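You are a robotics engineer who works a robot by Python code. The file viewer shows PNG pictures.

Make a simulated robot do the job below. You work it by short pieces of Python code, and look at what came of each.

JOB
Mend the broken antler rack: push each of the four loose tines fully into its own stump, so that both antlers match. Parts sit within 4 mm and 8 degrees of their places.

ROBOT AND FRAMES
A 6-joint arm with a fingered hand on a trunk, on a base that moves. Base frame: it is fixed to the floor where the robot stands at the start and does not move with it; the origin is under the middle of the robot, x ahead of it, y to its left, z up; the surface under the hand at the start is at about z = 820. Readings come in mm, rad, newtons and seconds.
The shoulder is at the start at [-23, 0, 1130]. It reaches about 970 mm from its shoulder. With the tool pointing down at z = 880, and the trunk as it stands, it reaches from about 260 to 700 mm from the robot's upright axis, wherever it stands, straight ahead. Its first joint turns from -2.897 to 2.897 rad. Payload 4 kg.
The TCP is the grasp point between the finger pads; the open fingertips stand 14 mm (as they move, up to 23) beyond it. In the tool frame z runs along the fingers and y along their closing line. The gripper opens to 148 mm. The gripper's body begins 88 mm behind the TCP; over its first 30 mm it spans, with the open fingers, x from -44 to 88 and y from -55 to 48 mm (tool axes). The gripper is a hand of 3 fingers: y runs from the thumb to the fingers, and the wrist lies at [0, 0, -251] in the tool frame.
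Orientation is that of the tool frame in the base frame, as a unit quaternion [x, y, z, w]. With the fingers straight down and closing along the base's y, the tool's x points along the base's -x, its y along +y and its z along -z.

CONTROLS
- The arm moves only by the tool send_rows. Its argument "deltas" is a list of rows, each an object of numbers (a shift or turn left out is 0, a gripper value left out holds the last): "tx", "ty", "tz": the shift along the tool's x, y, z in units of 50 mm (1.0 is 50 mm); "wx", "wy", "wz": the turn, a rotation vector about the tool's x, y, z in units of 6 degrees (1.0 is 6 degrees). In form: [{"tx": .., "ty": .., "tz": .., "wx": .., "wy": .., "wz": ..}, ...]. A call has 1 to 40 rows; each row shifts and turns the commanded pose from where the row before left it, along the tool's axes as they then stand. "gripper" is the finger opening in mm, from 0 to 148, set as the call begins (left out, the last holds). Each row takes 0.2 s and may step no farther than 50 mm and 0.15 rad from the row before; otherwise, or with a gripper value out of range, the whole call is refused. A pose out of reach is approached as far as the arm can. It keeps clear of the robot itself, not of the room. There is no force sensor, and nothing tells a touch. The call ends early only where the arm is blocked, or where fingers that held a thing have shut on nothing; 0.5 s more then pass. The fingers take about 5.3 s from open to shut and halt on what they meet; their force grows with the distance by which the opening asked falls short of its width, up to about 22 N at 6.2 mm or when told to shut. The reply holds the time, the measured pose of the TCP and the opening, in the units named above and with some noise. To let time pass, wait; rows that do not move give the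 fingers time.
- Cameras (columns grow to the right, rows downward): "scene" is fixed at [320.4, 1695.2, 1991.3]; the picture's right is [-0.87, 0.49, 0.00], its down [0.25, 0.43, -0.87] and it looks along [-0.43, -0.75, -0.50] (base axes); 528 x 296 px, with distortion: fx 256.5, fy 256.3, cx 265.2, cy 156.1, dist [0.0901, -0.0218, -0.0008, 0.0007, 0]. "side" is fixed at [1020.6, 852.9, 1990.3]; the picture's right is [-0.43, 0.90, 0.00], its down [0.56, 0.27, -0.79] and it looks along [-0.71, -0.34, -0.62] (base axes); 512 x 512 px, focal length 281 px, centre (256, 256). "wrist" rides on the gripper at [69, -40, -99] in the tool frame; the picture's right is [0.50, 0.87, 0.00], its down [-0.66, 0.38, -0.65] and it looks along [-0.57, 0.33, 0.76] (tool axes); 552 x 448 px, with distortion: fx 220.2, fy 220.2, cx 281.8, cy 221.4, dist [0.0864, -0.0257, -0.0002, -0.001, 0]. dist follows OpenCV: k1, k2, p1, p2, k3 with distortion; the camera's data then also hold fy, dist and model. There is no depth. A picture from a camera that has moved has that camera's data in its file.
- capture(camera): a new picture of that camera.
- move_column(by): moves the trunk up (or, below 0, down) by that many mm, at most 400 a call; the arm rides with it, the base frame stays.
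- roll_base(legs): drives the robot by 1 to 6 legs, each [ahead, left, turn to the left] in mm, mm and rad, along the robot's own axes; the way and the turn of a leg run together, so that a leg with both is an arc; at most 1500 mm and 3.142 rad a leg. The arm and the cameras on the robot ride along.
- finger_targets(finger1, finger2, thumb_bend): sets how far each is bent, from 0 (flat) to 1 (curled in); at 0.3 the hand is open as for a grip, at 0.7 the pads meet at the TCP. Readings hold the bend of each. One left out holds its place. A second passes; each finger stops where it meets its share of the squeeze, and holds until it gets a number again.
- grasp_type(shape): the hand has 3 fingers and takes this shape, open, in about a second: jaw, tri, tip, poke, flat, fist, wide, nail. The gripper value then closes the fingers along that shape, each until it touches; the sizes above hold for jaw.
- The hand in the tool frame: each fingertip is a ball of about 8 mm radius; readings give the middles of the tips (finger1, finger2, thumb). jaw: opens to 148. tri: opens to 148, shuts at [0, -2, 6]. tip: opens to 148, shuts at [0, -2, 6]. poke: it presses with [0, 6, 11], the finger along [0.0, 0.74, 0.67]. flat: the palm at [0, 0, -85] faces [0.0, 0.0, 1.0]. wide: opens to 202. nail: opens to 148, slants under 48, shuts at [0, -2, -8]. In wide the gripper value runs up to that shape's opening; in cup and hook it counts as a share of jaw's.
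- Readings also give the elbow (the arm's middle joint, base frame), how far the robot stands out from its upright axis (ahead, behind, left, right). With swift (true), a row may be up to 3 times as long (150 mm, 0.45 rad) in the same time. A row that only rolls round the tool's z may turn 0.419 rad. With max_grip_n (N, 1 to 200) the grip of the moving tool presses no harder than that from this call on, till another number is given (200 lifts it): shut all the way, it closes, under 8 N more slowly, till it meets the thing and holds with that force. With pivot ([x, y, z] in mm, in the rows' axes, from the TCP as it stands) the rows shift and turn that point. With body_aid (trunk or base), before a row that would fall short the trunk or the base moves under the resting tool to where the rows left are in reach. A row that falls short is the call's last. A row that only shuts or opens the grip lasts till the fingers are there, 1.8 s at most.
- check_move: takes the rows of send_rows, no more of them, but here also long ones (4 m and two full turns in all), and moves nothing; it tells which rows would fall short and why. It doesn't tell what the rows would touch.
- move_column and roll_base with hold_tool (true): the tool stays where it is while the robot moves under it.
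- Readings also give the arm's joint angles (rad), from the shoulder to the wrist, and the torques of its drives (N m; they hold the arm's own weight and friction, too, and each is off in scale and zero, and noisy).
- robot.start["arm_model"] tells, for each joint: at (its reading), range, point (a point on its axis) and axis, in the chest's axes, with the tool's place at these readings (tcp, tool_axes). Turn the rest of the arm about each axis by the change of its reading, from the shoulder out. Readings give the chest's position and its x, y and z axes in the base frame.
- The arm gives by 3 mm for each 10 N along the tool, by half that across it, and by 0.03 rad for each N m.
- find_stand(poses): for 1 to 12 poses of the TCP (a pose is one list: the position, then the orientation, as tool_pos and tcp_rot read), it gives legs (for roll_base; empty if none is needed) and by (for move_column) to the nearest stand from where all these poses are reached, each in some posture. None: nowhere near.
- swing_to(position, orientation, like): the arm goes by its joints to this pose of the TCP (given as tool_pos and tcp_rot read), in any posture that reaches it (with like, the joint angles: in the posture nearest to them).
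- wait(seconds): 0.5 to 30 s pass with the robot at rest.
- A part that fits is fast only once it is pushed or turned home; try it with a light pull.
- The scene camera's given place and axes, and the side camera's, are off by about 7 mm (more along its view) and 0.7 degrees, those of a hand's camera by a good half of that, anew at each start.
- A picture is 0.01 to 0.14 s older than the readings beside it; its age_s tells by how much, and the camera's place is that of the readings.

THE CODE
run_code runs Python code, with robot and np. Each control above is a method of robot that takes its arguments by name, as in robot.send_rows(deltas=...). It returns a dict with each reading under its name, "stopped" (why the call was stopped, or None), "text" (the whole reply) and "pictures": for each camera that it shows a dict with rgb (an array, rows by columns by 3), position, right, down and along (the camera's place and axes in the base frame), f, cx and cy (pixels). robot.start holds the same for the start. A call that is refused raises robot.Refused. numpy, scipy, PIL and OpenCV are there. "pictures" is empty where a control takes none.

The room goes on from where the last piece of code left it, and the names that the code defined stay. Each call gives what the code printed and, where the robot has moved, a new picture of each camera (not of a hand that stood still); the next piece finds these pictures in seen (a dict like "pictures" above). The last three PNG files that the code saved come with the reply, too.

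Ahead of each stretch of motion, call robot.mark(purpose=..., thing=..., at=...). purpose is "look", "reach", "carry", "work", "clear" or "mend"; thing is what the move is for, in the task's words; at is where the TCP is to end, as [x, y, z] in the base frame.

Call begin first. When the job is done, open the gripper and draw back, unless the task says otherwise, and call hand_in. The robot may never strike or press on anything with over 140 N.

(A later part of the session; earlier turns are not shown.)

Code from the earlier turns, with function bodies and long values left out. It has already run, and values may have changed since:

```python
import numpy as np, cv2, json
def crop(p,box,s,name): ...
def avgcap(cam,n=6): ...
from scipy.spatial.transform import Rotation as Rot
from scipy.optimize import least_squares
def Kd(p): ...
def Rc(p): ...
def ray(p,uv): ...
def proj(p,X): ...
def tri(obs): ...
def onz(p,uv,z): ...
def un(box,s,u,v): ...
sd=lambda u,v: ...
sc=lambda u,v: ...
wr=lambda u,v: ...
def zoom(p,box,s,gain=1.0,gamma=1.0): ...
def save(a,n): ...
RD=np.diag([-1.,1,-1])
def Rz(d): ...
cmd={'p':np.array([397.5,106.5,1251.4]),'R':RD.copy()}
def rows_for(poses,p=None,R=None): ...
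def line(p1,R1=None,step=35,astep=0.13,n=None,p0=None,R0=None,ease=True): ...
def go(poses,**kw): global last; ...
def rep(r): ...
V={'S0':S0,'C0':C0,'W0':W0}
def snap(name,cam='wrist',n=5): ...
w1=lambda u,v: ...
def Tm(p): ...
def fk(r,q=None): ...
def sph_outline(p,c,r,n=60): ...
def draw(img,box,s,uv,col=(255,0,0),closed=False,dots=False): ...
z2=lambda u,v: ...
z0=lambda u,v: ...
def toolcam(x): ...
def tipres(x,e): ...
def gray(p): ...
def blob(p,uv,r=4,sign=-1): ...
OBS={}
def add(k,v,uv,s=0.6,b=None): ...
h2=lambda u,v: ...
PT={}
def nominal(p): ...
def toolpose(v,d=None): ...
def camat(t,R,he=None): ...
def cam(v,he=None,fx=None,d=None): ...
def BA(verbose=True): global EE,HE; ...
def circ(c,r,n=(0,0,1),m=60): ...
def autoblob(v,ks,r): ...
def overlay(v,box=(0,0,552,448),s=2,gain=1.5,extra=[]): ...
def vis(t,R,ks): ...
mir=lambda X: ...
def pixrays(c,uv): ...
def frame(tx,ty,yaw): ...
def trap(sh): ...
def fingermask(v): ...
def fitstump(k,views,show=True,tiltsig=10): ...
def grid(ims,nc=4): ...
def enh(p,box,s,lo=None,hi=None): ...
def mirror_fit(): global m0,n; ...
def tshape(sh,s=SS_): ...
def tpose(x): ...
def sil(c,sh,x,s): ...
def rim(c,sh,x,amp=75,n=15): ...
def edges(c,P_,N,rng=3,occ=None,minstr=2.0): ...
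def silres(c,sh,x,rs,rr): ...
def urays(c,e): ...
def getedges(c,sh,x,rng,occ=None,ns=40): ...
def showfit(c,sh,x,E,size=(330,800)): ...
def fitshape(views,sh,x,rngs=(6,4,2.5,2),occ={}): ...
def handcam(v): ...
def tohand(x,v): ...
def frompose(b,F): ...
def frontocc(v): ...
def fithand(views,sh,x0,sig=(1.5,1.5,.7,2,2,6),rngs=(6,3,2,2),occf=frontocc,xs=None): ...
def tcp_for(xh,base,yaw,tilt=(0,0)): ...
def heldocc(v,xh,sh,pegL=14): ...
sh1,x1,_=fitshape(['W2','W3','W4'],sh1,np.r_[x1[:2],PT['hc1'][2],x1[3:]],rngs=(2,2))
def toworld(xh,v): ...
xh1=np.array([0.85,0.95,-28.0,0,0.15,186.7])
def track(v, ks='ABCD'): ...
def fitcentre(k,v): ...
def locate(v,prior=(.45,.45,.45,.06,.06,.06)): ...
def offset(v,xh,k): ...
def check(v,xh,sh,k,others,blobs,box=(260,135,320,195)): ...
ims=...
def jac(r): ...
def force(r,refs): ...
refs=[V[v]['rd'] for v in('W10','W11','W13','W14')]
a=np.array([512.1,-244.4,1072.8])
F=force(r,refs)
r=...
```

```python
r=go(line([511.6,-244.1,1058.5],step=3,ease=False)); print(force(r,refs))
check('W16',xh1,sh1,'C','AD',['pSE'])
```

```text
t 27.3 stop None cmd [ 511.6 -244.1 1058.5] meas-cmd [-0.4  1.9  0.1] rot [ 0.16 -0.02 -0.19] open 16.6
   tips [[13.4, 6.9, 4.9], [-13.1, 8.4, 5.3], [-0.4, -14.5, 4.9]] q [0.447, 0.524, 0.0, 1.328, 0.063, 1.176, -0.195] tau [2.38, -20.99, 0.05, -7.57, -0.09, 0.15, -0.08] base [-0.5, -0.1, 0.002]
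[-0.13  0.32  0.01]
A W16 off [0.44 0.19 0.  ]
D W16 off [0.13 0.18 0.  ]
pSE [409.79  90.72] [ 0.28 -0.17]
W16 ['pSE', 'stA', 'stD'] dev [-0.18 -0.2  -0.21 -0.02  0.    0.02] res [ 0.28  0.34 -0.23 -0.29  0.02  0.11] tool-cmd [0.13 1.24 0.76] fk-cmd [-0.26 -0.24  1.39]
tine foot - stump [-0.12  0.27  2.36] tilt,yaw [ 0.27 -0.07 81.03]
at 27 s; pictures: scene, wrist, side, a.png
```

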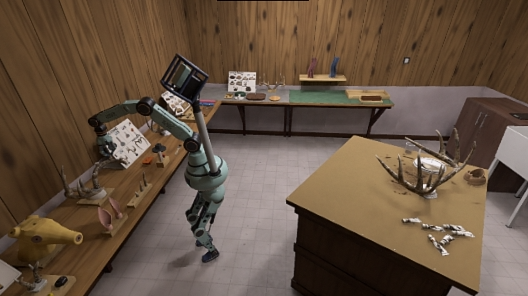

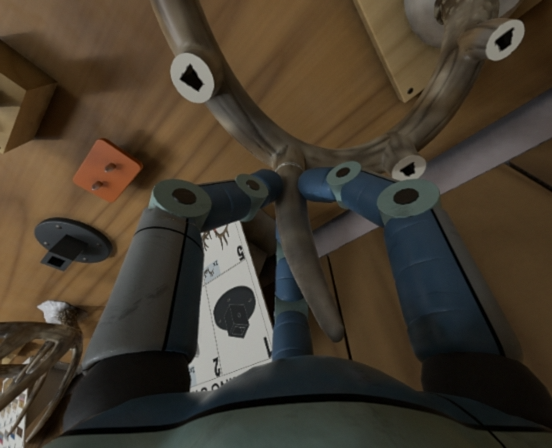

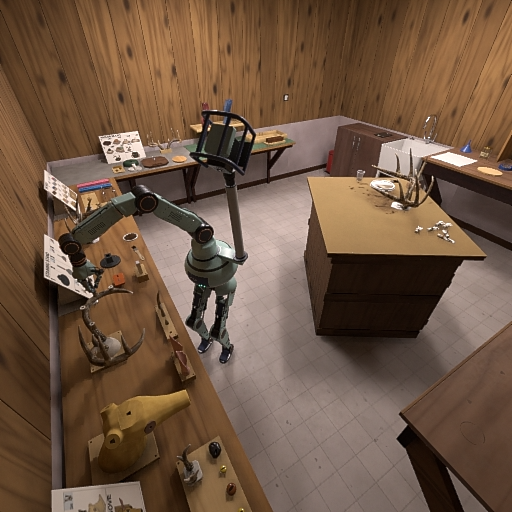

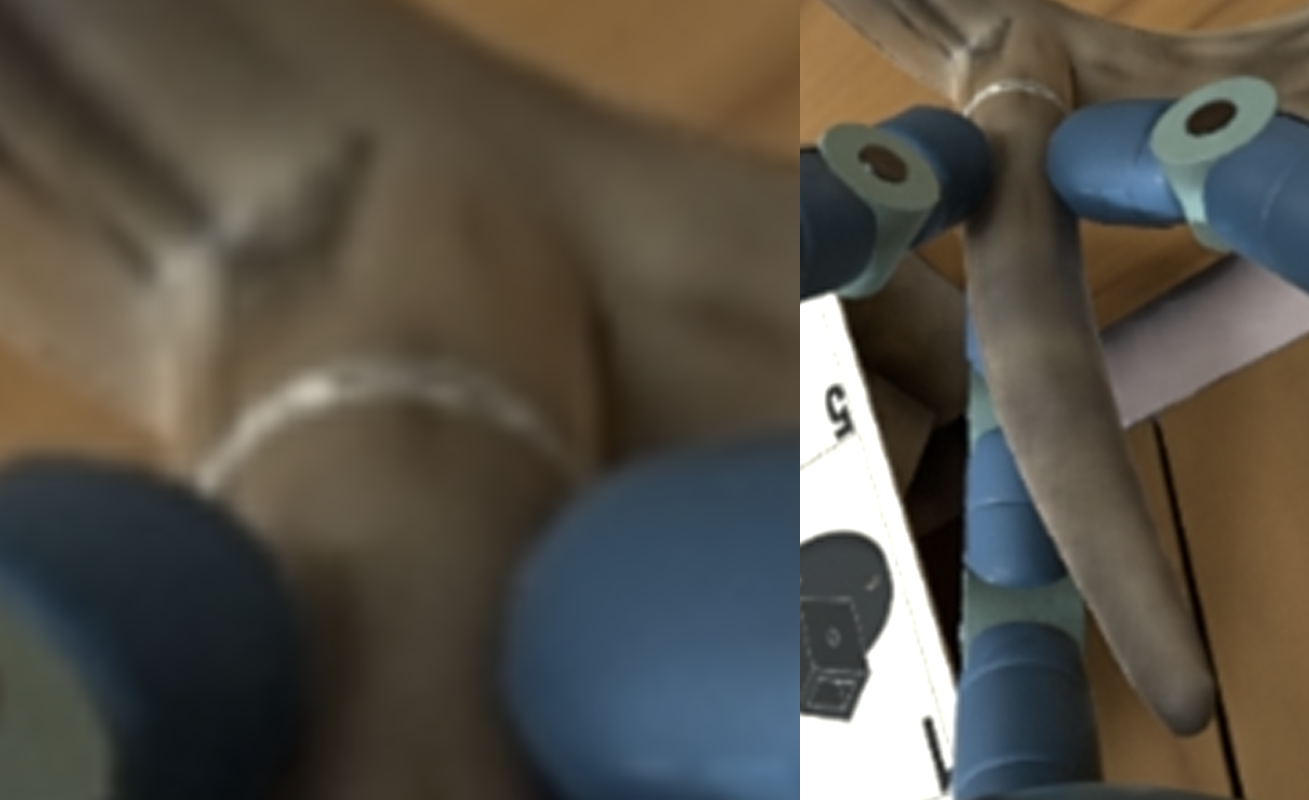

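```python
for i,z in enumerate((1060.3,1062.1)):
    r=go(line([511.6,-244.1,z],n=1)); F=force(r,refs); print('F',F)
    check(f'W17{i}',xh1,sh1,'C','AD',['pSE'])
    if F[2]>2: break
```

```text
t 27.7 stop None cmd [ 511.6 -244.1 1060.3] meas-cmd [-0.2  0.6  0.3] rot [ 0.16 -0.02 -0.19] open 15.7
   tips [[13.4, 6.9, 4.9], [-13.1, 8.4, 5.3], [-0.4, -14.5, 4.9]] q [0.449, 0.522, 0.0, 1.325, 0.063, 1.18, -0.195] tau [2.11, -20.49, -0.21, -7.93, -0.12, 0.14, -0.02] base [-0.5, -0.1, 0.002]
F [-0.01  0.2  -0.3 ]
A W170 off [-1.01 -0.75  0.  ]
D W170 off [-0.29 -0.61  0.  ]
pSE [409.99  89.59] [-0.81  0.32]
W170 ['pSE', 'stA', 'stD'] dev [ 0.43  0.71  0.61  0.   -0.02 -0.02] res [-0.61  0.3   0.47  0.03  0.01 -0.12] tool-cmd [0.21 1.09 1.08] fk-cmd [-0.52 -1.26  1.98]
tine foot - stump [0.02 0.11 4.49] tilt,yaw [ 0.25 -0.17 81.07]
t 28.2 stop None cmd [ 511.6 -244.1 1062.1] meas-cmd [1.1 0.7 1.4] rot [ 0.16 -0.02 -0.19] open 15.7
   tips [[13.4, 6.9, 4.9], [-13.1, 8.4, 5.3], [-0.4, -14.5, 4.9]] q [0.449, 0.52, 0.0, 1.321, 0.061, 1.185, -0.195] tau [1.97, -21.17, -0.03, -8.12, -0.08, 0.1, -0.03] base [-0.5, -0.1, 0.002]
F [0.17 0.31 0.61]
A W171 off [0.82 0.47 0.  ]
D W171 off [0.46 0.13 0.  ]
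pSE [407.74  89.89] [ 0.76 -0.38]
W171 ['pSE', 'stA', 'stD'] dev [-0.59 -0.25 -0.33 -0.04  0.   -0.05] res [ 0.2   0.37 -0.25  0.14 -0.05 -0.26] tool-cmd [0.36 1.02 1.57] fk-cmd [-0.42 -1.64  2.68]
tine foot - stump [0.12 0.04 6.77] tilt,yaw [ 0.26 -0.07 81.05]
at 28 s; pictures: scene, wrist, side, a.png
```

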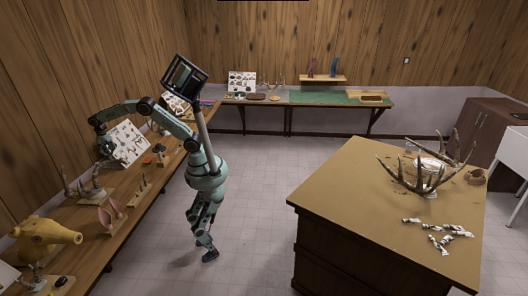

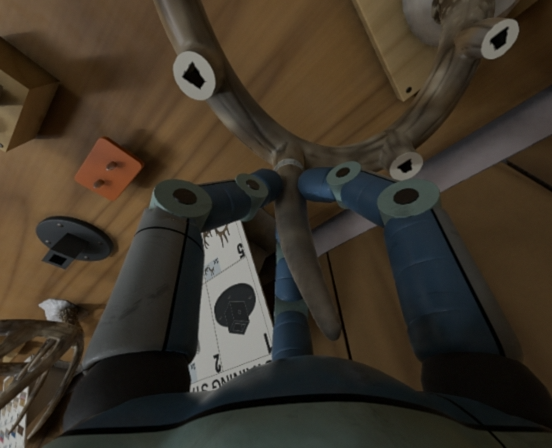

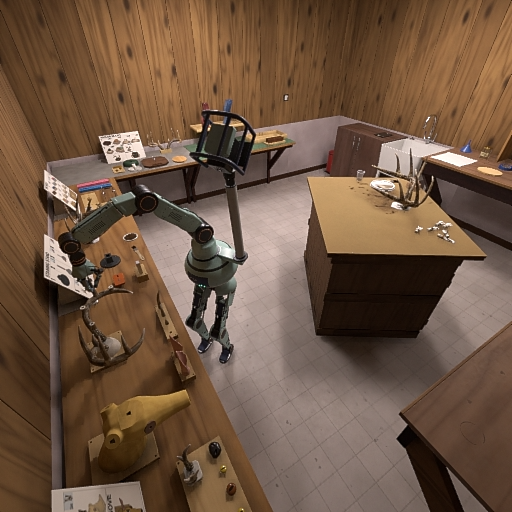

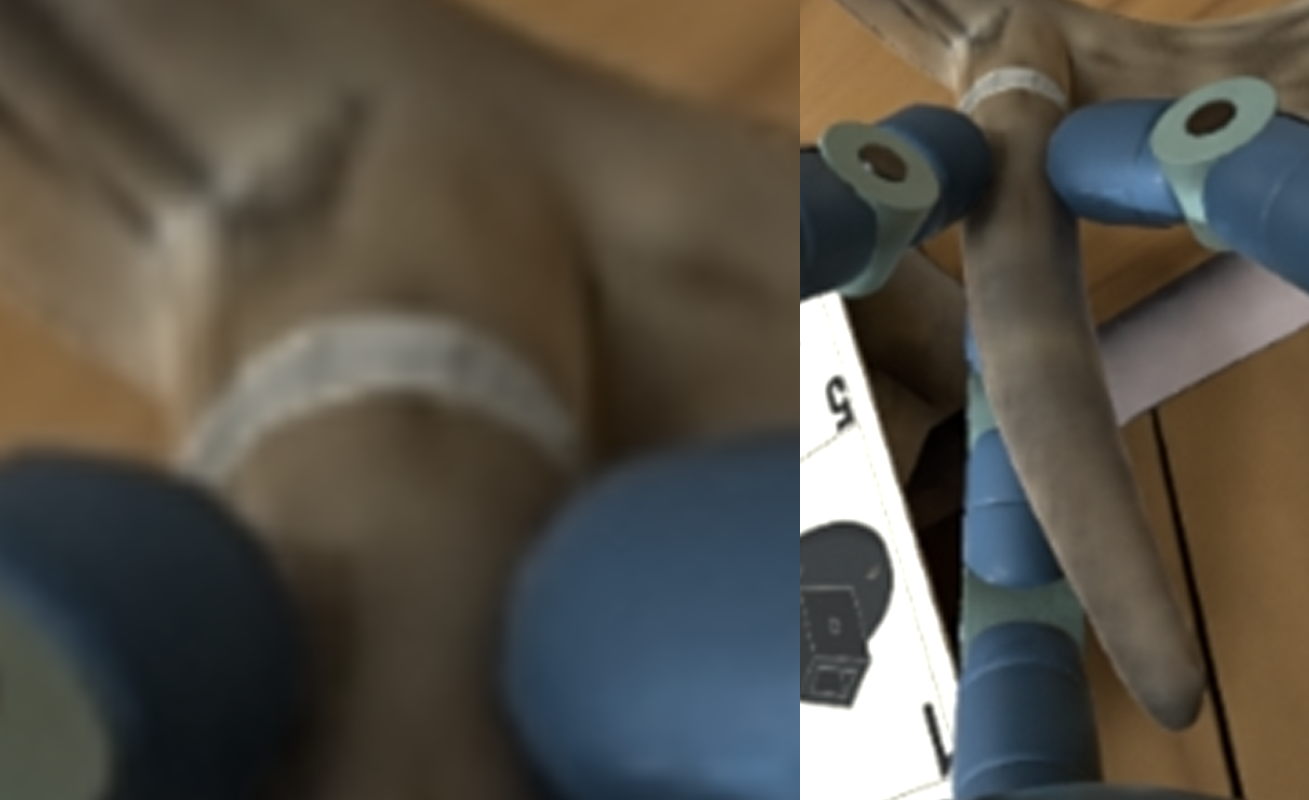

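```python
go(line([511.6,-244.1,1076.5],step=5,ease=False))
o=check('W18',xh1,sh1,'C','ABD',['pSE'])
```

```text
t 29.3 stop None cmd [ 511.6 -244.1 1076.5] meas-cmd [0.7 0.2 1.5] rot [ 0.16 -0.02 -0.19] open 15.7
   tips [[13.4, 6.9, 4.9], [-13.1, 8.4, 5.3], [-0.4, -14.5, 4.9]] q [0.45, 0.51, 0.0, 1.3, 0.061, 1.218, -0.195] tau [2.09, -19.92, -0.03, -7.9, -0.12, 0.04, -0.03] base [-0.5, -0.1, 0.002]
A W18 off [1.1  0.44 0.  ]
B W18 off [1.27 0.34 0.  ]
D W18 off [0.97 0.16 0.  ]
pSE [402.82  87.49] [ 1.19 -0.36]
W18 ['pSE', 'stA', 'stB', 'stD'] dev [-1.06 -0.25 -0.17 -0.03  0.01 -0.06] res [-0.59  0.63  0.48 -0.04 -0.89  0.05  0.12 -0.23] tool-cmd [0.21 1.06 0.9 ] fk-cmd [-0.66 -1.13  1.17]
tine foot - stump [-0.01  0.08 20.51] tilt,yaw [ 0.25 -0.13 81.07]
at 29 s; pictures: scene, wrist, side, a.png
```

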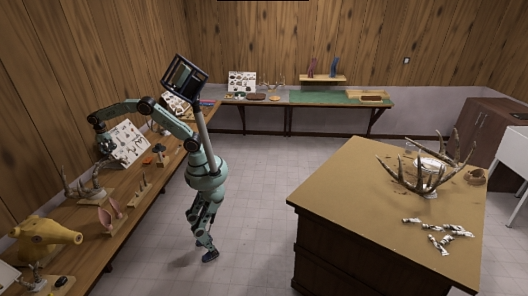

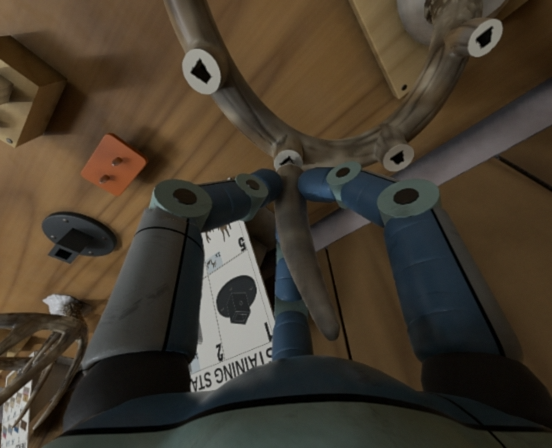

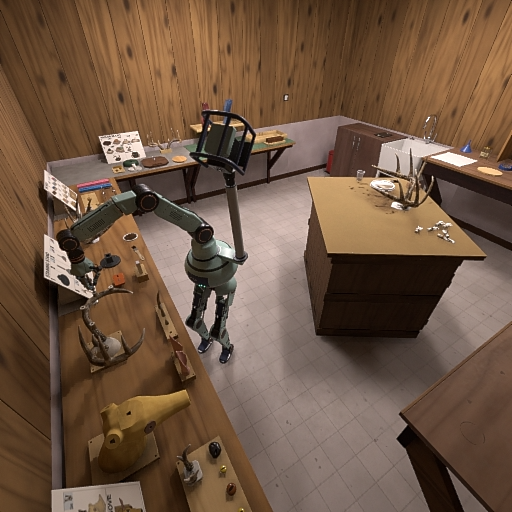

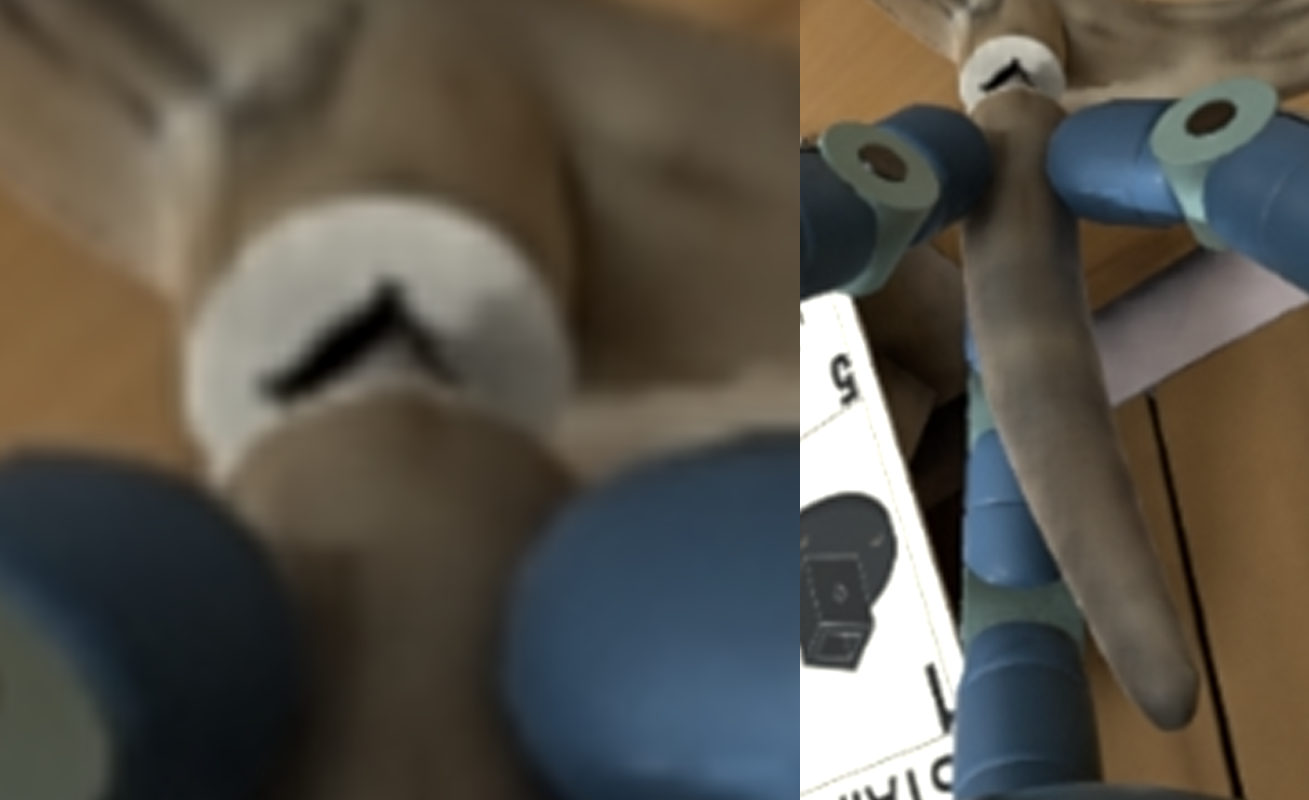

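```python
def tippx(v): 
    save(zoom(V[v],(300,300,360,360),5,1.8),'/tmp/x.png'); return zoom(V[v],(300,300,360,360),5,1.8)
r=go(line([511.6,-244.1,1066],step=2.7,ease=False)); F=force(r,refs); print('F',F)
if F[2]>-3:
    r=go(line([511.6,-244.1,1057.8],step=2.8,ease=False)); print('F',force(r,refs)); check('W19',xh1,sh1,'C','AD',['pSE'])
    e=np.array([511.6,-244.1,1042.5])
    r=go(line(e,step=2.6,ease=False)+line(e,p0=e,n=2)); print('F',force(r,refs)); check('W20',xh1,sh1,'C','AD',['pSE'])
    save(grid([tippx(v) for v in('W11','W12','W13','W15','W16','W18','W19','W20')]),'b.png')
```

```text
t 30.4 stop None cmd [ 511.6 -244.1 1066. ] meas-cmd [-0.3  0.8  0.8] rot [ 0.16 -0.02 -0.19] open 15.7
   tips [[13.4, 6.9, 4.9], [-13.1, 8.4, 5.3], [-0.4, -14.5, 4.9]] q [0.449, 0.517, 0.0, 1.316, 0.061, 1.194, -0.195] tau [1.84, -20.62, 0.14, -7.36, -0.1, 0.04, -0.01] base [-0.5, -0.1, 0.002]
F [ 0.27  0.2  -0.81]
t 31.5 stop None cmd [ 511.6 -244.1 1057.8] meas-cmd [-1.3  0.5 -0.2] rot [ 0.23 -0.11 -0.19] open 15.7
   tips [[13.4, 6.9, 4.9], [-13.1, 8.4, 5.3], [-0.4, -14.5, 4.9]] q [0.45, 0.524, 0.0, 1.33, 0.063, 1.175, -0.199] tau [2.23, -21.31, 0.04, -7.26, -0.36, -0.06, 0.05] base [-0.5, -0.1, 0.002]
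F [ 0.05 -0.88 -0.16]
A W19 off [ 0.18 -0.26  0.  ]
D W19 off [0.45 0.03 0.  ]
pSE [410.89  90.11] [-0.05  0.14]
W19 ['pSE', 'stA', 'stD'] dev [-0.33  0.1   0.29  0.   -0.01  0.05] res [ 0.27  0.42 -0.04 -0.38 -0.16  0.2 ] tool-cmd [-0.12  0.5   0.65] fk-cmd [-1.29 -1.6   1.64]
tine foot - stump [-0.37 -0.45  1.55] tilt,yaw [ 0.32 -0.06 81.04]
t 33.2 stop None cmd [ 511.6 -244.1 1042.5] meas-cmd [-1.7  1.2 12.4] rot [-0.16 -0.55 -0.19] open 16.7
   tips [[13.4, 6.9, 4.9], [-12.7, 8.8, 5.5], [-0.3, -12.9, 5.0]] q [0.447, 0.524, 0.0, 1.342, 0.063, 1.154, -0.195] tau [1.47, -5.25, 0.29, 1.17, -0.23, 0.17, -0.08] base [-0.5, -0.1, 0.002]
F [ -0.16  -0.15 -26.66]
A W20 off [0.72 0.6  0.  ]
D W20 off [0.27 0.43 0.  ]
pSE [410.05  90.1 ] [ 0.71 -0.42]
W20 ['pSE', 'stA', 'stD'] dev [-0.36 -0.51 -0.36 -0.02  0.01 -0.  ] res [ 0.21  0.09 -0.26 -0.02 -0.01  0.01] tool-cmd [-0.59  1.22 13.02] fk-cmd [-0.57  2.59 12.82]
tine foot - stump [-0.58  0.1  -1.36] tilt,yaw [-0.03 -0.59 81.  ]
at 33 s; pictures: scene, wrist, side, a.png, x.png, b.png
```

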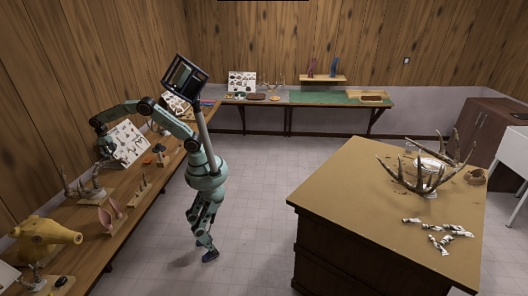

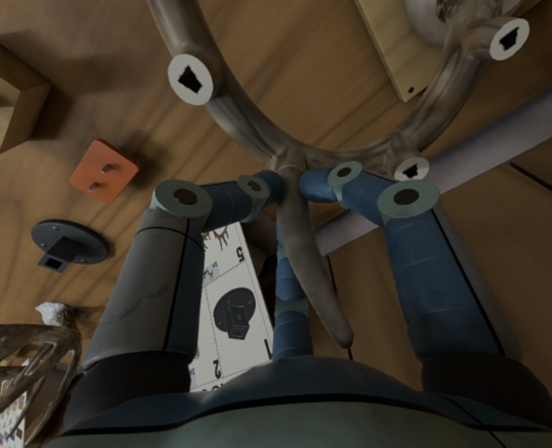

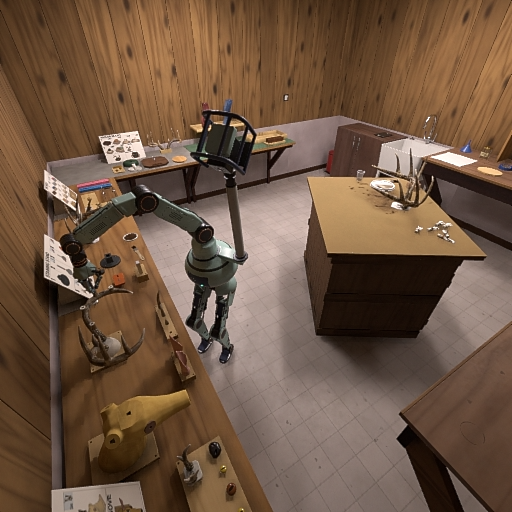

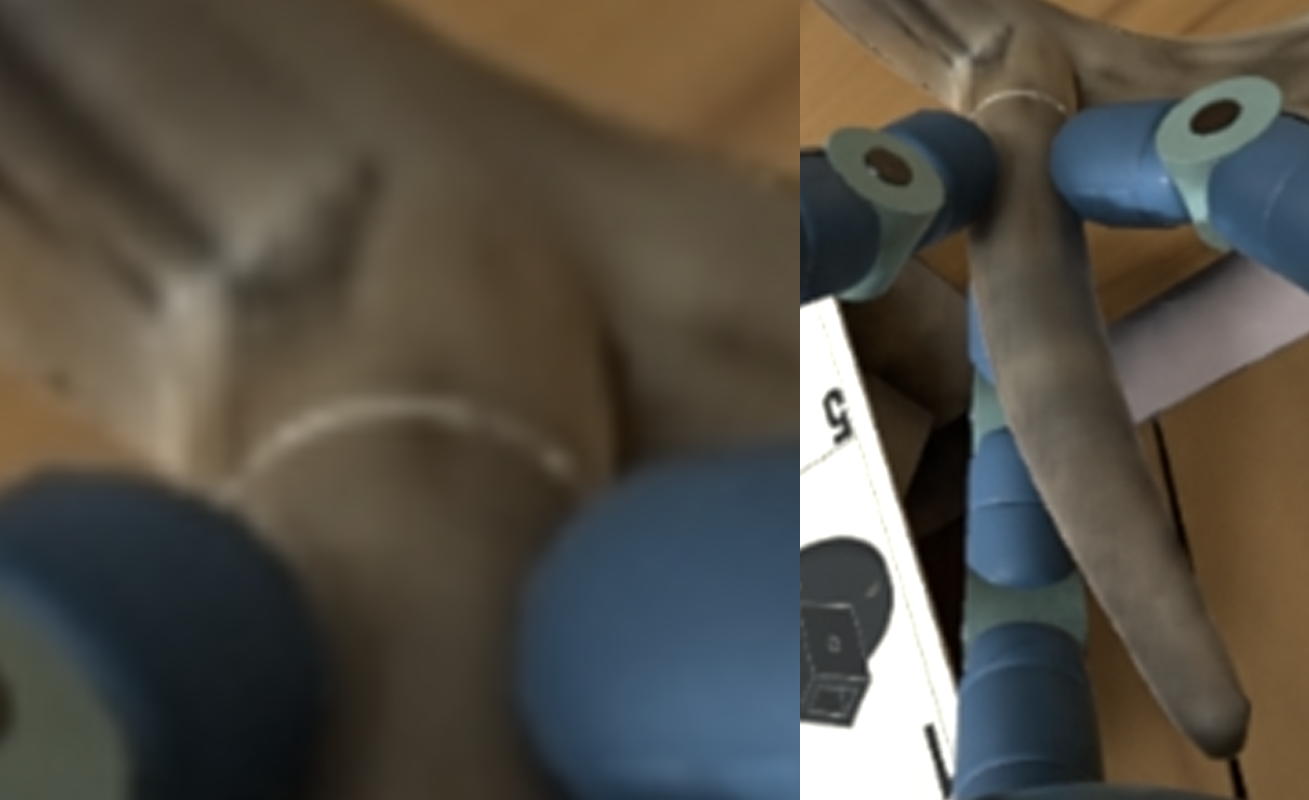

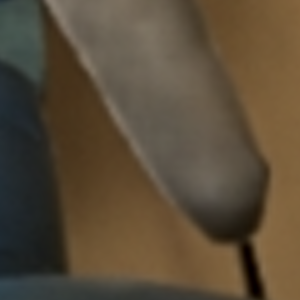

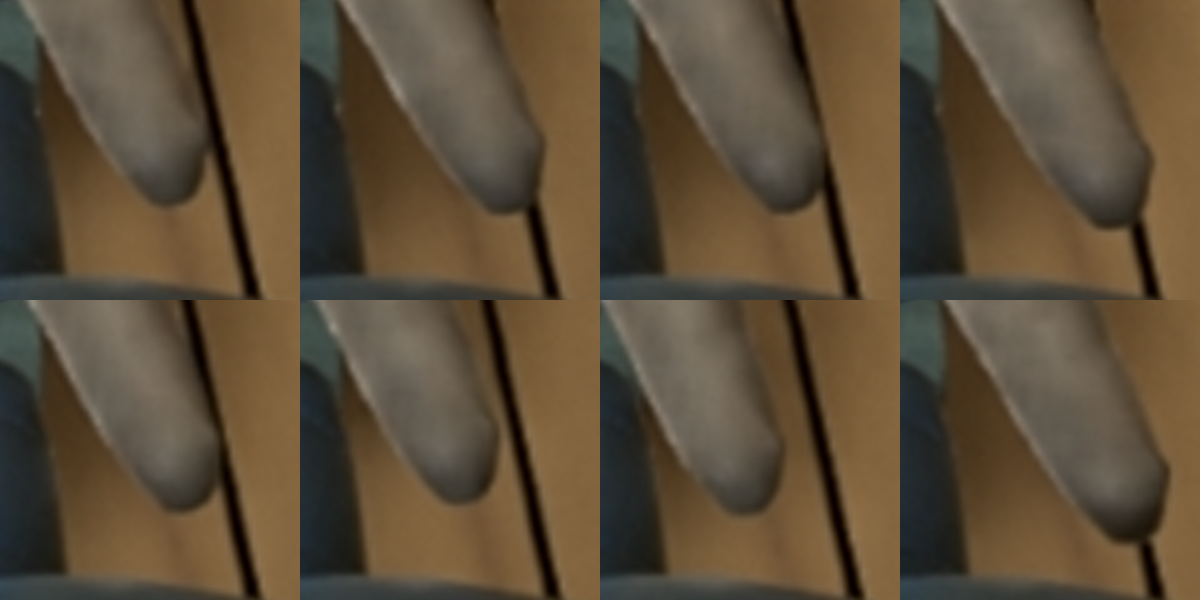

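```python
def tippx(v): return zoom(V[v],(300,300,360,360),5,1.8)
def seam(v): return zoom(V[v],(272,150,309.5,187.5),8,1.8)
refs+= [V[v]['rd'] for v in('W170','W171','W18','W16','W19')]
vs=[]
for i,z in enumerate((1055.3,1056.1,1056.8,1057.5)):
    r=go(line([511.6,-244.1,z],step=2.6,ease=(i==0))); F=force(r,refs); print('F',F)
    o=check(f'W21{i}',xh1,sh1,'C','AD',['pSE']); vs.append(f'W21{i}')
    if F[2]>1.3 or o[2]>0.55: break
save(grid([tippx(v) for v in vs]+[seam(v) for v in vs],len(vs)),'b.png')
```

```text
t 34.9 stop None cmd [ 511.6 -244.1 1055.3] meas-cmd [-0.2  1.6  0.6] rot [ 0.07 -0.09 -0.03] open 16.4
   tips [[13.4, 6.9, 4.9], [-12.7, 8.8, 5.5], [-0.3, -12.9, 5.0]] q [0.449, 0.525, 0.0, 1.333, 0.063, 1.169, -0.197] tau [2.33, -20.43, 0.15, -7.62, -0.17, 0.15, -0.08] base [-0.5, -0.1, 0.002]
F [-0.25  0.03 -0.5 ]
A W210 off [0.33 1.25 0.  ]
D W210 off [0.15 0.99 0.  ]
pSE [410.19  91.96] [ 0.94 -1.16]
W210 ['pSE', 'stA', 'stD'] dev [-0.22 -1.07 -0.16 -0.03  0.01 -0.04] res [-0.05  0.14 -0.11  0.23 -0.03 -0.1 ] tool-cmd [-0.14  1.07  1.6 ] fk-cmd [-0.48  1.06  1.  ]
tine foot - stump [-0.36  0.08  0.  ] tilt,yaw [ 0.23 -0.12 81.07]
t 35.2 stop None cmd [ 511.6 -244.1 1056.1] meas-cmd [-0.1  1.6  0.1] rot [ 0.07 -0.09 -0.03] open 15.7
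   tips [[13.4, 6.9, 4.9], [-12.7, 8.8, 5.5], [-0.3, -12.9, 5.0]] q [0.449, 0.524, 0.0, 1.333, 0.063, 1.169, -0.197] tau [2.3, -20.64, 0.31, -7.25, -0.18, 0.09, -0.05] base [-0.5, -0.1, 0.002]
F [-0.14 -0.06 -0.66]
A W211 off [0.29 1.27 0.  ]
D W211 off [0.12 1.03 0.  ]
pSE [410.01  91.94] [ 0.89 -1.22]
W211 ['pSE', 'stA', 'stD'] dev [-0.19 -1.1  -0.15 -0.03  0.   -0.04] res [ 0.04  0.21 -0.13  0.2  -0.03 -0.09] tool-cmd [-0.05  1.09  1.05] fk-cmd [-0.4   1.06  0.88]
tine foot - stump [-0.26  0.1   0.26] tilt,yaw [ 0.22 -0.14 81.08]
t 35.5 stop None cmd [ 511.6 -244.1 1056.8] meas-cmd [-0.2  1.6 -0.6] rot [ 0.07 -0.09 -0.03] open 15.7
   tips [[13.4, 6.9, 4.9], [-12.7, 8.8, 5.5], [-0.3, -12.9, 5.0]] q [0.449, 0.524, 0.0, 1.333, 0.063, 1.171, -0.197] tau [1.93, -20.95, -0.04, -7.79, -0.15, 0.18, 0.03] base [-0.5, -0.1, 0.002]
F [-0.3   0.24  0.31]
A W212 off [0.28 1.27 0.  ]
D W212 off [0.08 1.02 0.  ]
pSE [410.06  91.98] [ 0.81 -1.17]
W212 ['pSE', 'stA', 'stD'] dev [-0.17 -1.1  -0.2  -0.03 -0.   -0.04] res [ 0.26  0.09 -0.19  0.25 -0.03 -0.1 ] tool-cmd [-0.08  1.1   0.36] fk-cmd [-0.85  1.29  0.18]
tine foot - stump [-0.29  0.11  0.27] tilt,yaw [ 0.23 -0.13 81.08]
t 35.9 stop None cmd [ 511.6 -244.1 1057.5] meas-cmd [-0.4  2.3  1.5] rot [ 0.07 -0.09 -0.03] open 15.7
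   tips [[13.4, 6.9, 4.9], [-12.7, 8.8, 5.5], [-0.3, -12.9, 5.0]] q [0.449, 0.524, 0.0, 1.33, 0.063, 1.173, -0.195] tau [2.41, -20.99, 0.27, -7.63, -0.13, 0.15, -0.03] base [-0.5, -0.1, 0.002]
F [-0.24  0.18  0.19]
A W213 off [0.12 1.24 0.  ]
D W213 off [0.04 1.37 0.  ]
pSE [409.67  91.68] [ 0.87 -1.11]
W213 ['pSE', 'stA', 'stD'] dev [ 0.01 -1.3   0.03 -0.01  0.03  0.03] res [-0.47 -0.04  0.05 -0.17  0.03  0.34] tool-cmd [-0.08  1.03  0.8 ] fk-cmd [-0.32  1.11  0.48]
tine foot - stump [-0.28  0.06  1.41] tilt,yaw [ 0.26 -0.15 81.05]
at 36 s; pictures: scene, wrist, side, a.png, b.png
```

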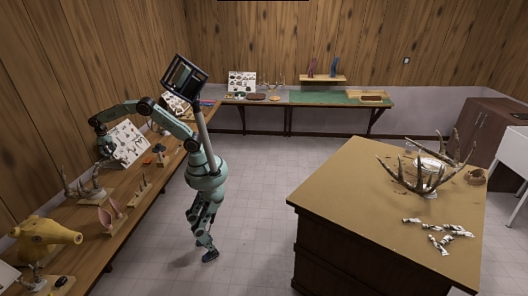

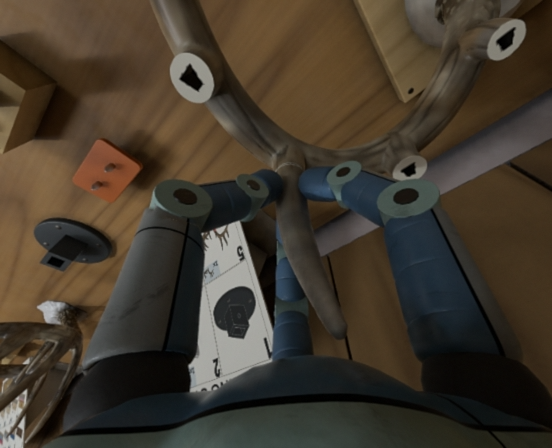

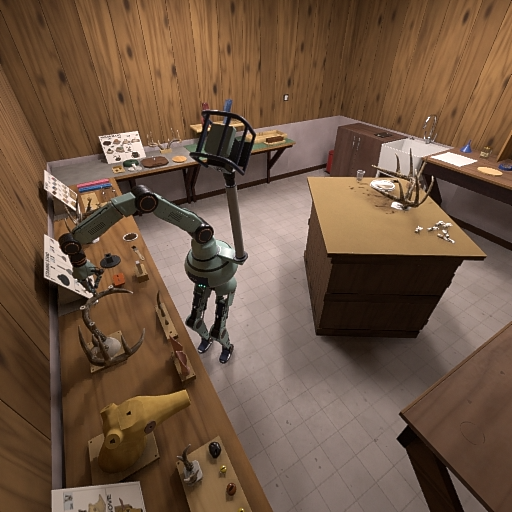

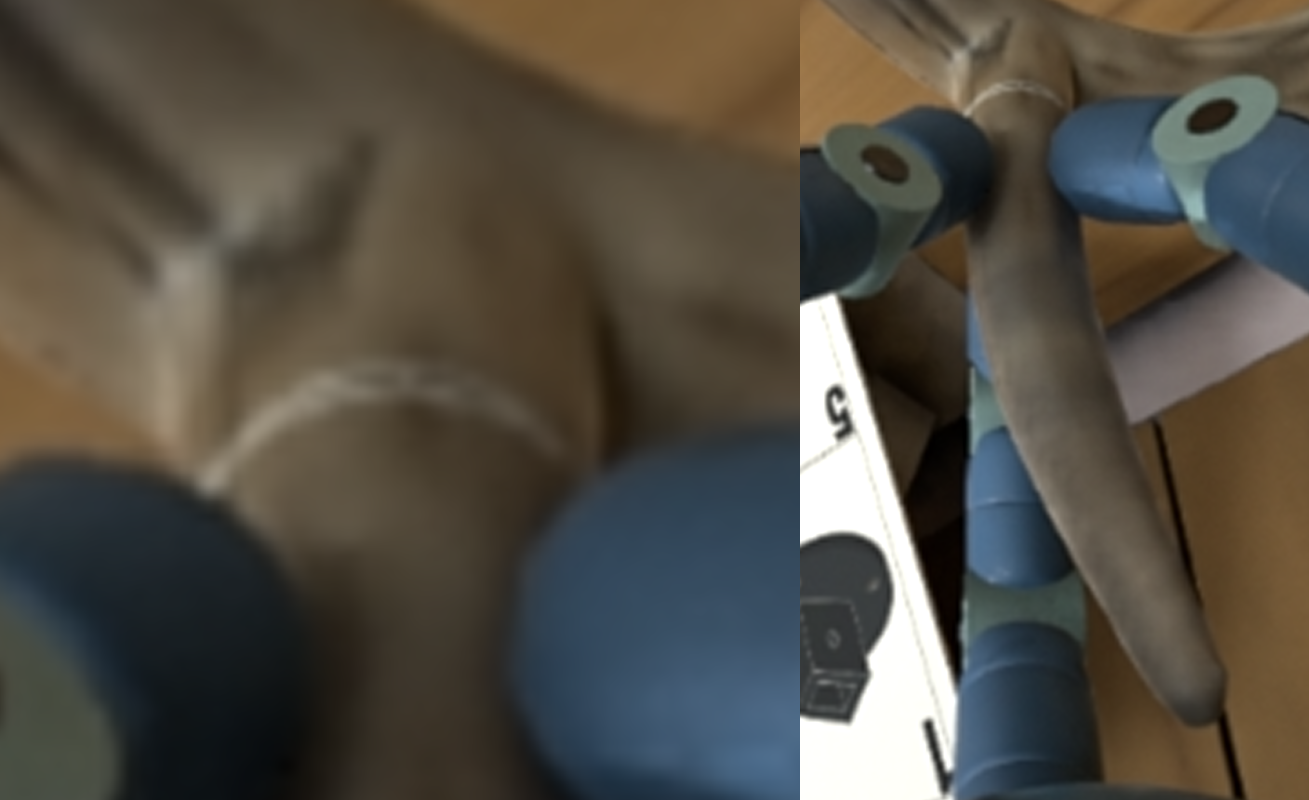

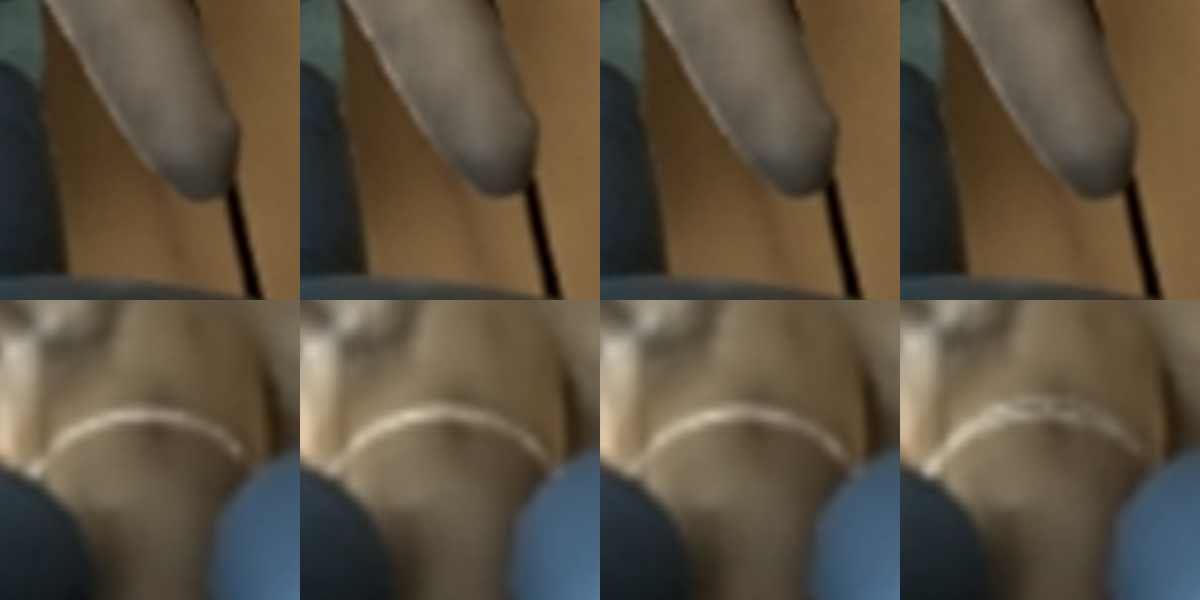

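```python
e=np.array([511.9,-244.1,1049.5])
r=go(line(e,step=2.7,ease=False)); print(force(r,refs))
r=go(line([511.9,-244.1,1054.3],n=2)); print(force(r,refs))
check('W22',xh1,sh1,'C','AD',['pSE'])
robot.mark(purpose='clear',thing='tine in the third stump',at=[513,-234,1168])
go(line(cmd['p'],n=2)+line([513,-236,1130],step=14),gripper=60)
snap('W23'); track('W23','AD'); autoblob('W23',['pSE'],4); locate('W23')
xC=np.r_[PT['stC'],0,0,81]
def fitworld(v,sh,x0,sig=(.4,.4,.5,1,1,6),rngs=(5,3,2,2),occ=None):
    c=cam(v); x=x0.copy()
    for rng in rngs:
        E=getedges(c,sh,x,rng,occ)
        s=least_squares(lambda x:np.r_[silres(c,sh,x,E[2],np.zeros((0,3)))/.5,(x-x0)/sig],x,loss='soft_l1'); x=s.x
    print(v,'fit-prior',x-x0,np.sqrt(np.diag(np.linalg.inv(s.jac.T@s.jac))),'rms',np.sqrt(np.mean(s.fun**2))*.5)
    return x,[showfit(c,sh,x0,None),showfit(c,sh,x,E)]
x,ims=fitworld('W23',sh1,xC); save(np.hstack(ims),'b.png')
```

```text
t 37.0 stop None cmd [ 511.9 -244.1 1049.5] meas-cmd [-0.2  1.6  6.4] rot [ 0.12 -0.34 -0.19] open 16.0
   tips [[13.4, 6.9, 4.9], [-12.2, 8.1, 5.5], [-0.3, -12.9, 5.0]] q [0.447, 0.527, 0.0, 1.332, 0.061, 1.166, -0.195] tau [1.84, -13.98, -0.03, -4.42, -0.26, -0.43, -0.04] base [-0.5, -0.1, 0.002]
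[  1.68  -1.26 -12.  ]
t 37.6 stop None cmd [ 511.9 -244.1 1054.3] meas-cmd [-0.2  1.7  2.1] rot [ 0.09  0.07 -0.19] open 15.9
   tips [[13.4, 6.9, 4.9], [-13.0, 9.2, 4.4], [-0.3, -12.9, 5.0]] q [0.447, 0.525, 0.0, 1.33, 0.061, 1.169, -0.195] tau [2.15, -19.74, -0.1, -6.64, -0.16, -0.03, -0.08] base [-0.5, -0.1, 0.002]
[ 0.29 -0.17 -2.48]
A W22 off [0.79 0.57 0.  ]
D W22 off [0.42 0.58 0.  ]
pSE [410.36  91.2 ] [ 0.66 -0.57]
W22 ['pSE', 'stA', 'stD'] dev [-0.46 -0.58 -0.23 -0.03 -0.    0.04] res [ 0.55  0.77 -0.38 -0.48 -0.05  0.2 ] tool-cmd [0.01 0.99 2.41] fk-cmd [-0.13  0.93  3.12]
tine foot - stump [ 0.05  0.02 -0.18] tilt,yaw [ 0.27 -0.05 81.01]
t 40.6 stop None cmd [ 513. -236. 1130.] meas-cmd [-1.8  0.2  0.6] rot [ 0.    0.   -0.19] open 60.0
   tips [[32.6, 19.0, 5.5], [-33.3, 18.6, 5.8], [0.2, -37.8, 5.5]] q [0.442, 0.473, 0.0, 1.203, 0.058, 1.351, -0.18] tau [2.14, -20.26, 0.13, -7.67, -0.15, 0.17, -0.05] base [-0.5, -0.1, 0.002]
A W23 off [-0.23  0.75  0.  ]
D W23 off [-0.3   0.76  0.  ]
pSE [384.93  85.54] [-1.9   2.96]
W23 ['pSE', 'stA', 'stD'] dev [ 0.21 -0.9  -0.22  0.08 -0.04  0.03] res [  9.27 -16.74  -0.79   1.02  -0.08   0.16] tool-cmd [-0.28  0.24  1.64] fk-cmd [-0.98  0.54  0.97]
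W23 fit-prior [ 0.38  0.15 -0.1   0.71  0.25  5.58] [0.21 0.41 0.45 0.25 0.38 1.74] rms 0.5155646773492418
at 41 s; pictures: scene, wrist, side, a.png, b.png
```

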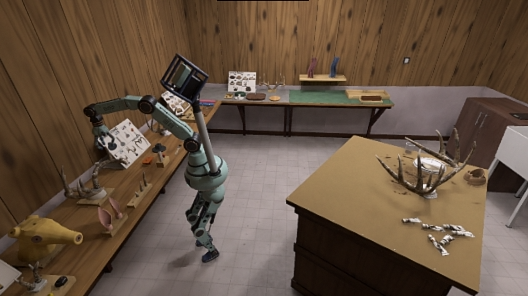

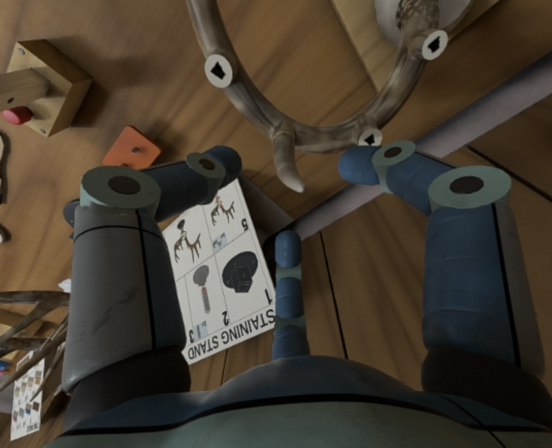

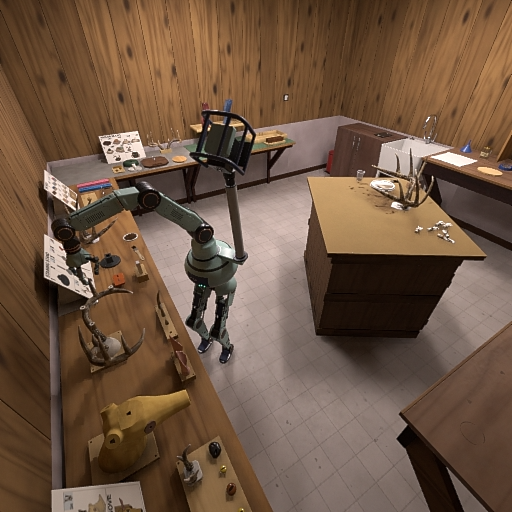

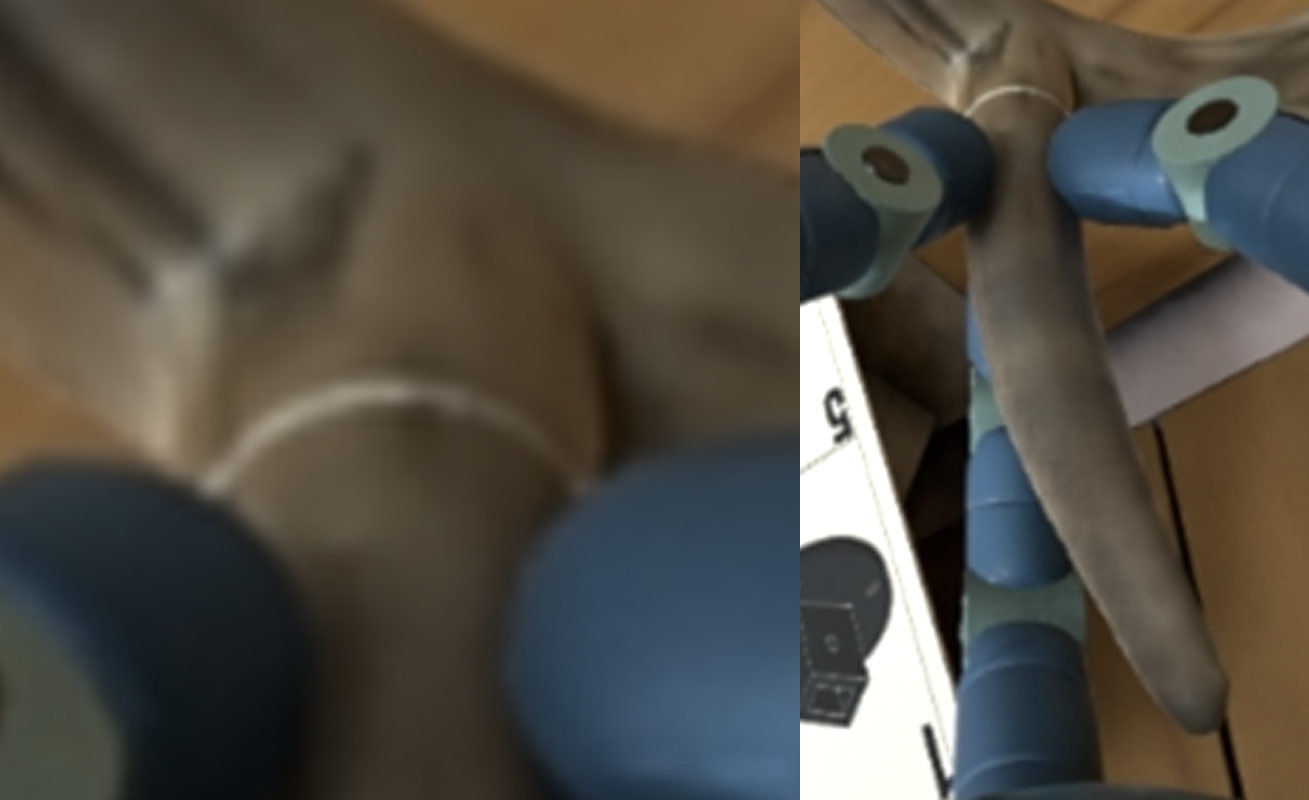

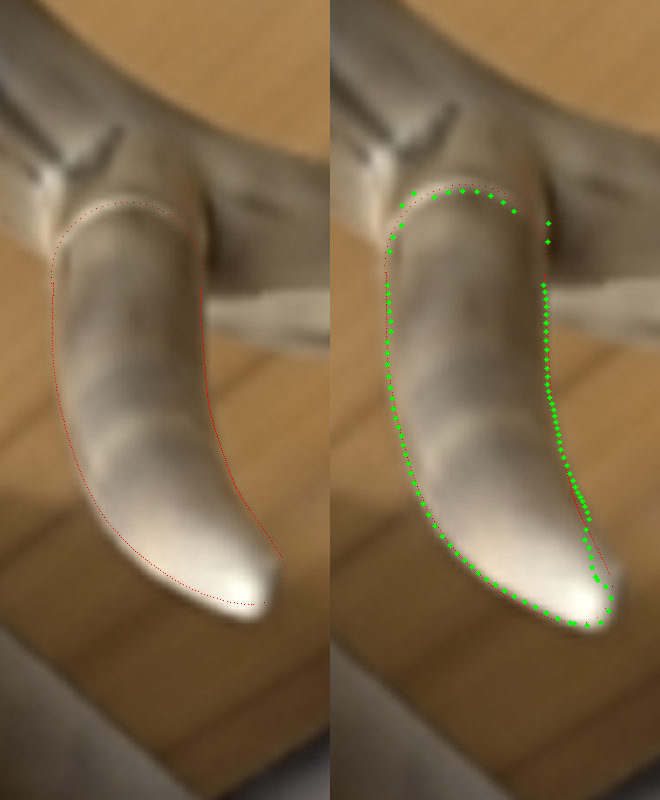

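```python
del OBS['pSE']['W23']; locate('W23'); x,ims=fitworld('W23',sh1,xC)
def spline(ps,R1,step=30,ru=(0,1),astep=0.13):
    ps=np.array([cmd['p']]+list(ps),float); n=len(ps)-1
    from scipy.special import comb
    u=np.linspace(0,1,400); B=sum(comb(n,i)*np.outer(u**i*(1-u)**(n-i),ps[i]) for i in range(n+1))
    L=np.r_[0,np.cumsum(np.linalg.norm(np.diff(B,axis=0),axis=1))]; rv=Rot.from_matrix(R1@cmd['R'].T).as_rotvec()
    m=int(np.ceil(max(L[-1]/step,np.linalg.norm(rv)/astep/(ru[1]-ru[0])))); w=np.r_[.35,.65,np.ones(m-2),.65,.35]; s=np.cumsum(w)/w.sum()
    return [(np.array([np.interp(x*L[-1],L,B[:,i]) for i in range(3)]),Rot.from_rotvec(rv*np.clip((x-ru[0])/(ru[1]-ru[0]),0,1)).as_matrix()@cmd['R']) for x in s]
path=spline([[513,-232,1250],[490,-170,1190],[418,45,1130],[412,55,1020]],Rz(-98)@RD,step=36)
for p,_ in path: print(p)
```

```text
W23 ['stA', 'stD'] dev [ 0.27 -0.71 -0.03 -0.02 -0.    0.01] res [-0.08 -0.03  0.13  0.25] tool-cmd [-0.22  0.43  1.83] fk-cmd [-0.98  0.54  0.97]
W23 fit-prior [ 0.39  0.14 -0.08  0.67  0.3   5.54] [0.21 0.4  0.45 0.25 0.38 1.73] rms 0.5126891692005958
[ 512.9  -235.3  1142.27]
[ 511.84 -231.56 1164.72]
[ 505.11 -211.37 1191.04]
[ 493.87 -178.61 1193.17]
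[ 482.77 -146.38 1184.89]
[ 472.04 -115.21 1172.83]
[ 461.59  -84.87 1158.58]
[ 451.4   -55.36 1142.54]
[ 441.52  -26.83 1124.61]
[ 432.09    0.25 1104.37]
[ 423.4    24.89 1080.97]
[ 416.17   44.8  1053.08]
[ 412.97   52.95 1032.06]
[ 412.   55. 1020.]
at 41 s; pictures: none, as the robot has not moved
```

```python
robot.mark(purpose='reach',thing='shortest loose tine in the holder',at=[410.5,60,866])
go(path,gripper=60)
snap('W24')
save(overlay('W24'),'a.png')
```

```text
t 43.8 stop None cmd [ 412.   55. 1020.] meas-cmd [-2.4  0.8  2.9] rot [-0.25 -0.06 -0.03] open 60.0
   tips [[32.6, 19.0, 5.5], [-33.3, 18.6, 5.8], [0.2, -37.8, 5.5]] q [-0.138, 0.192, 0.0, 1.979, -0.03, 0.845, 0.297] tau [1.4, -14.5, 0.26, -6.4, -0.06, 0.02, -0.1] base [-0.5, -0.1, 0.002]
at 44 s; pictures: scene, wrist, side, a.png
```

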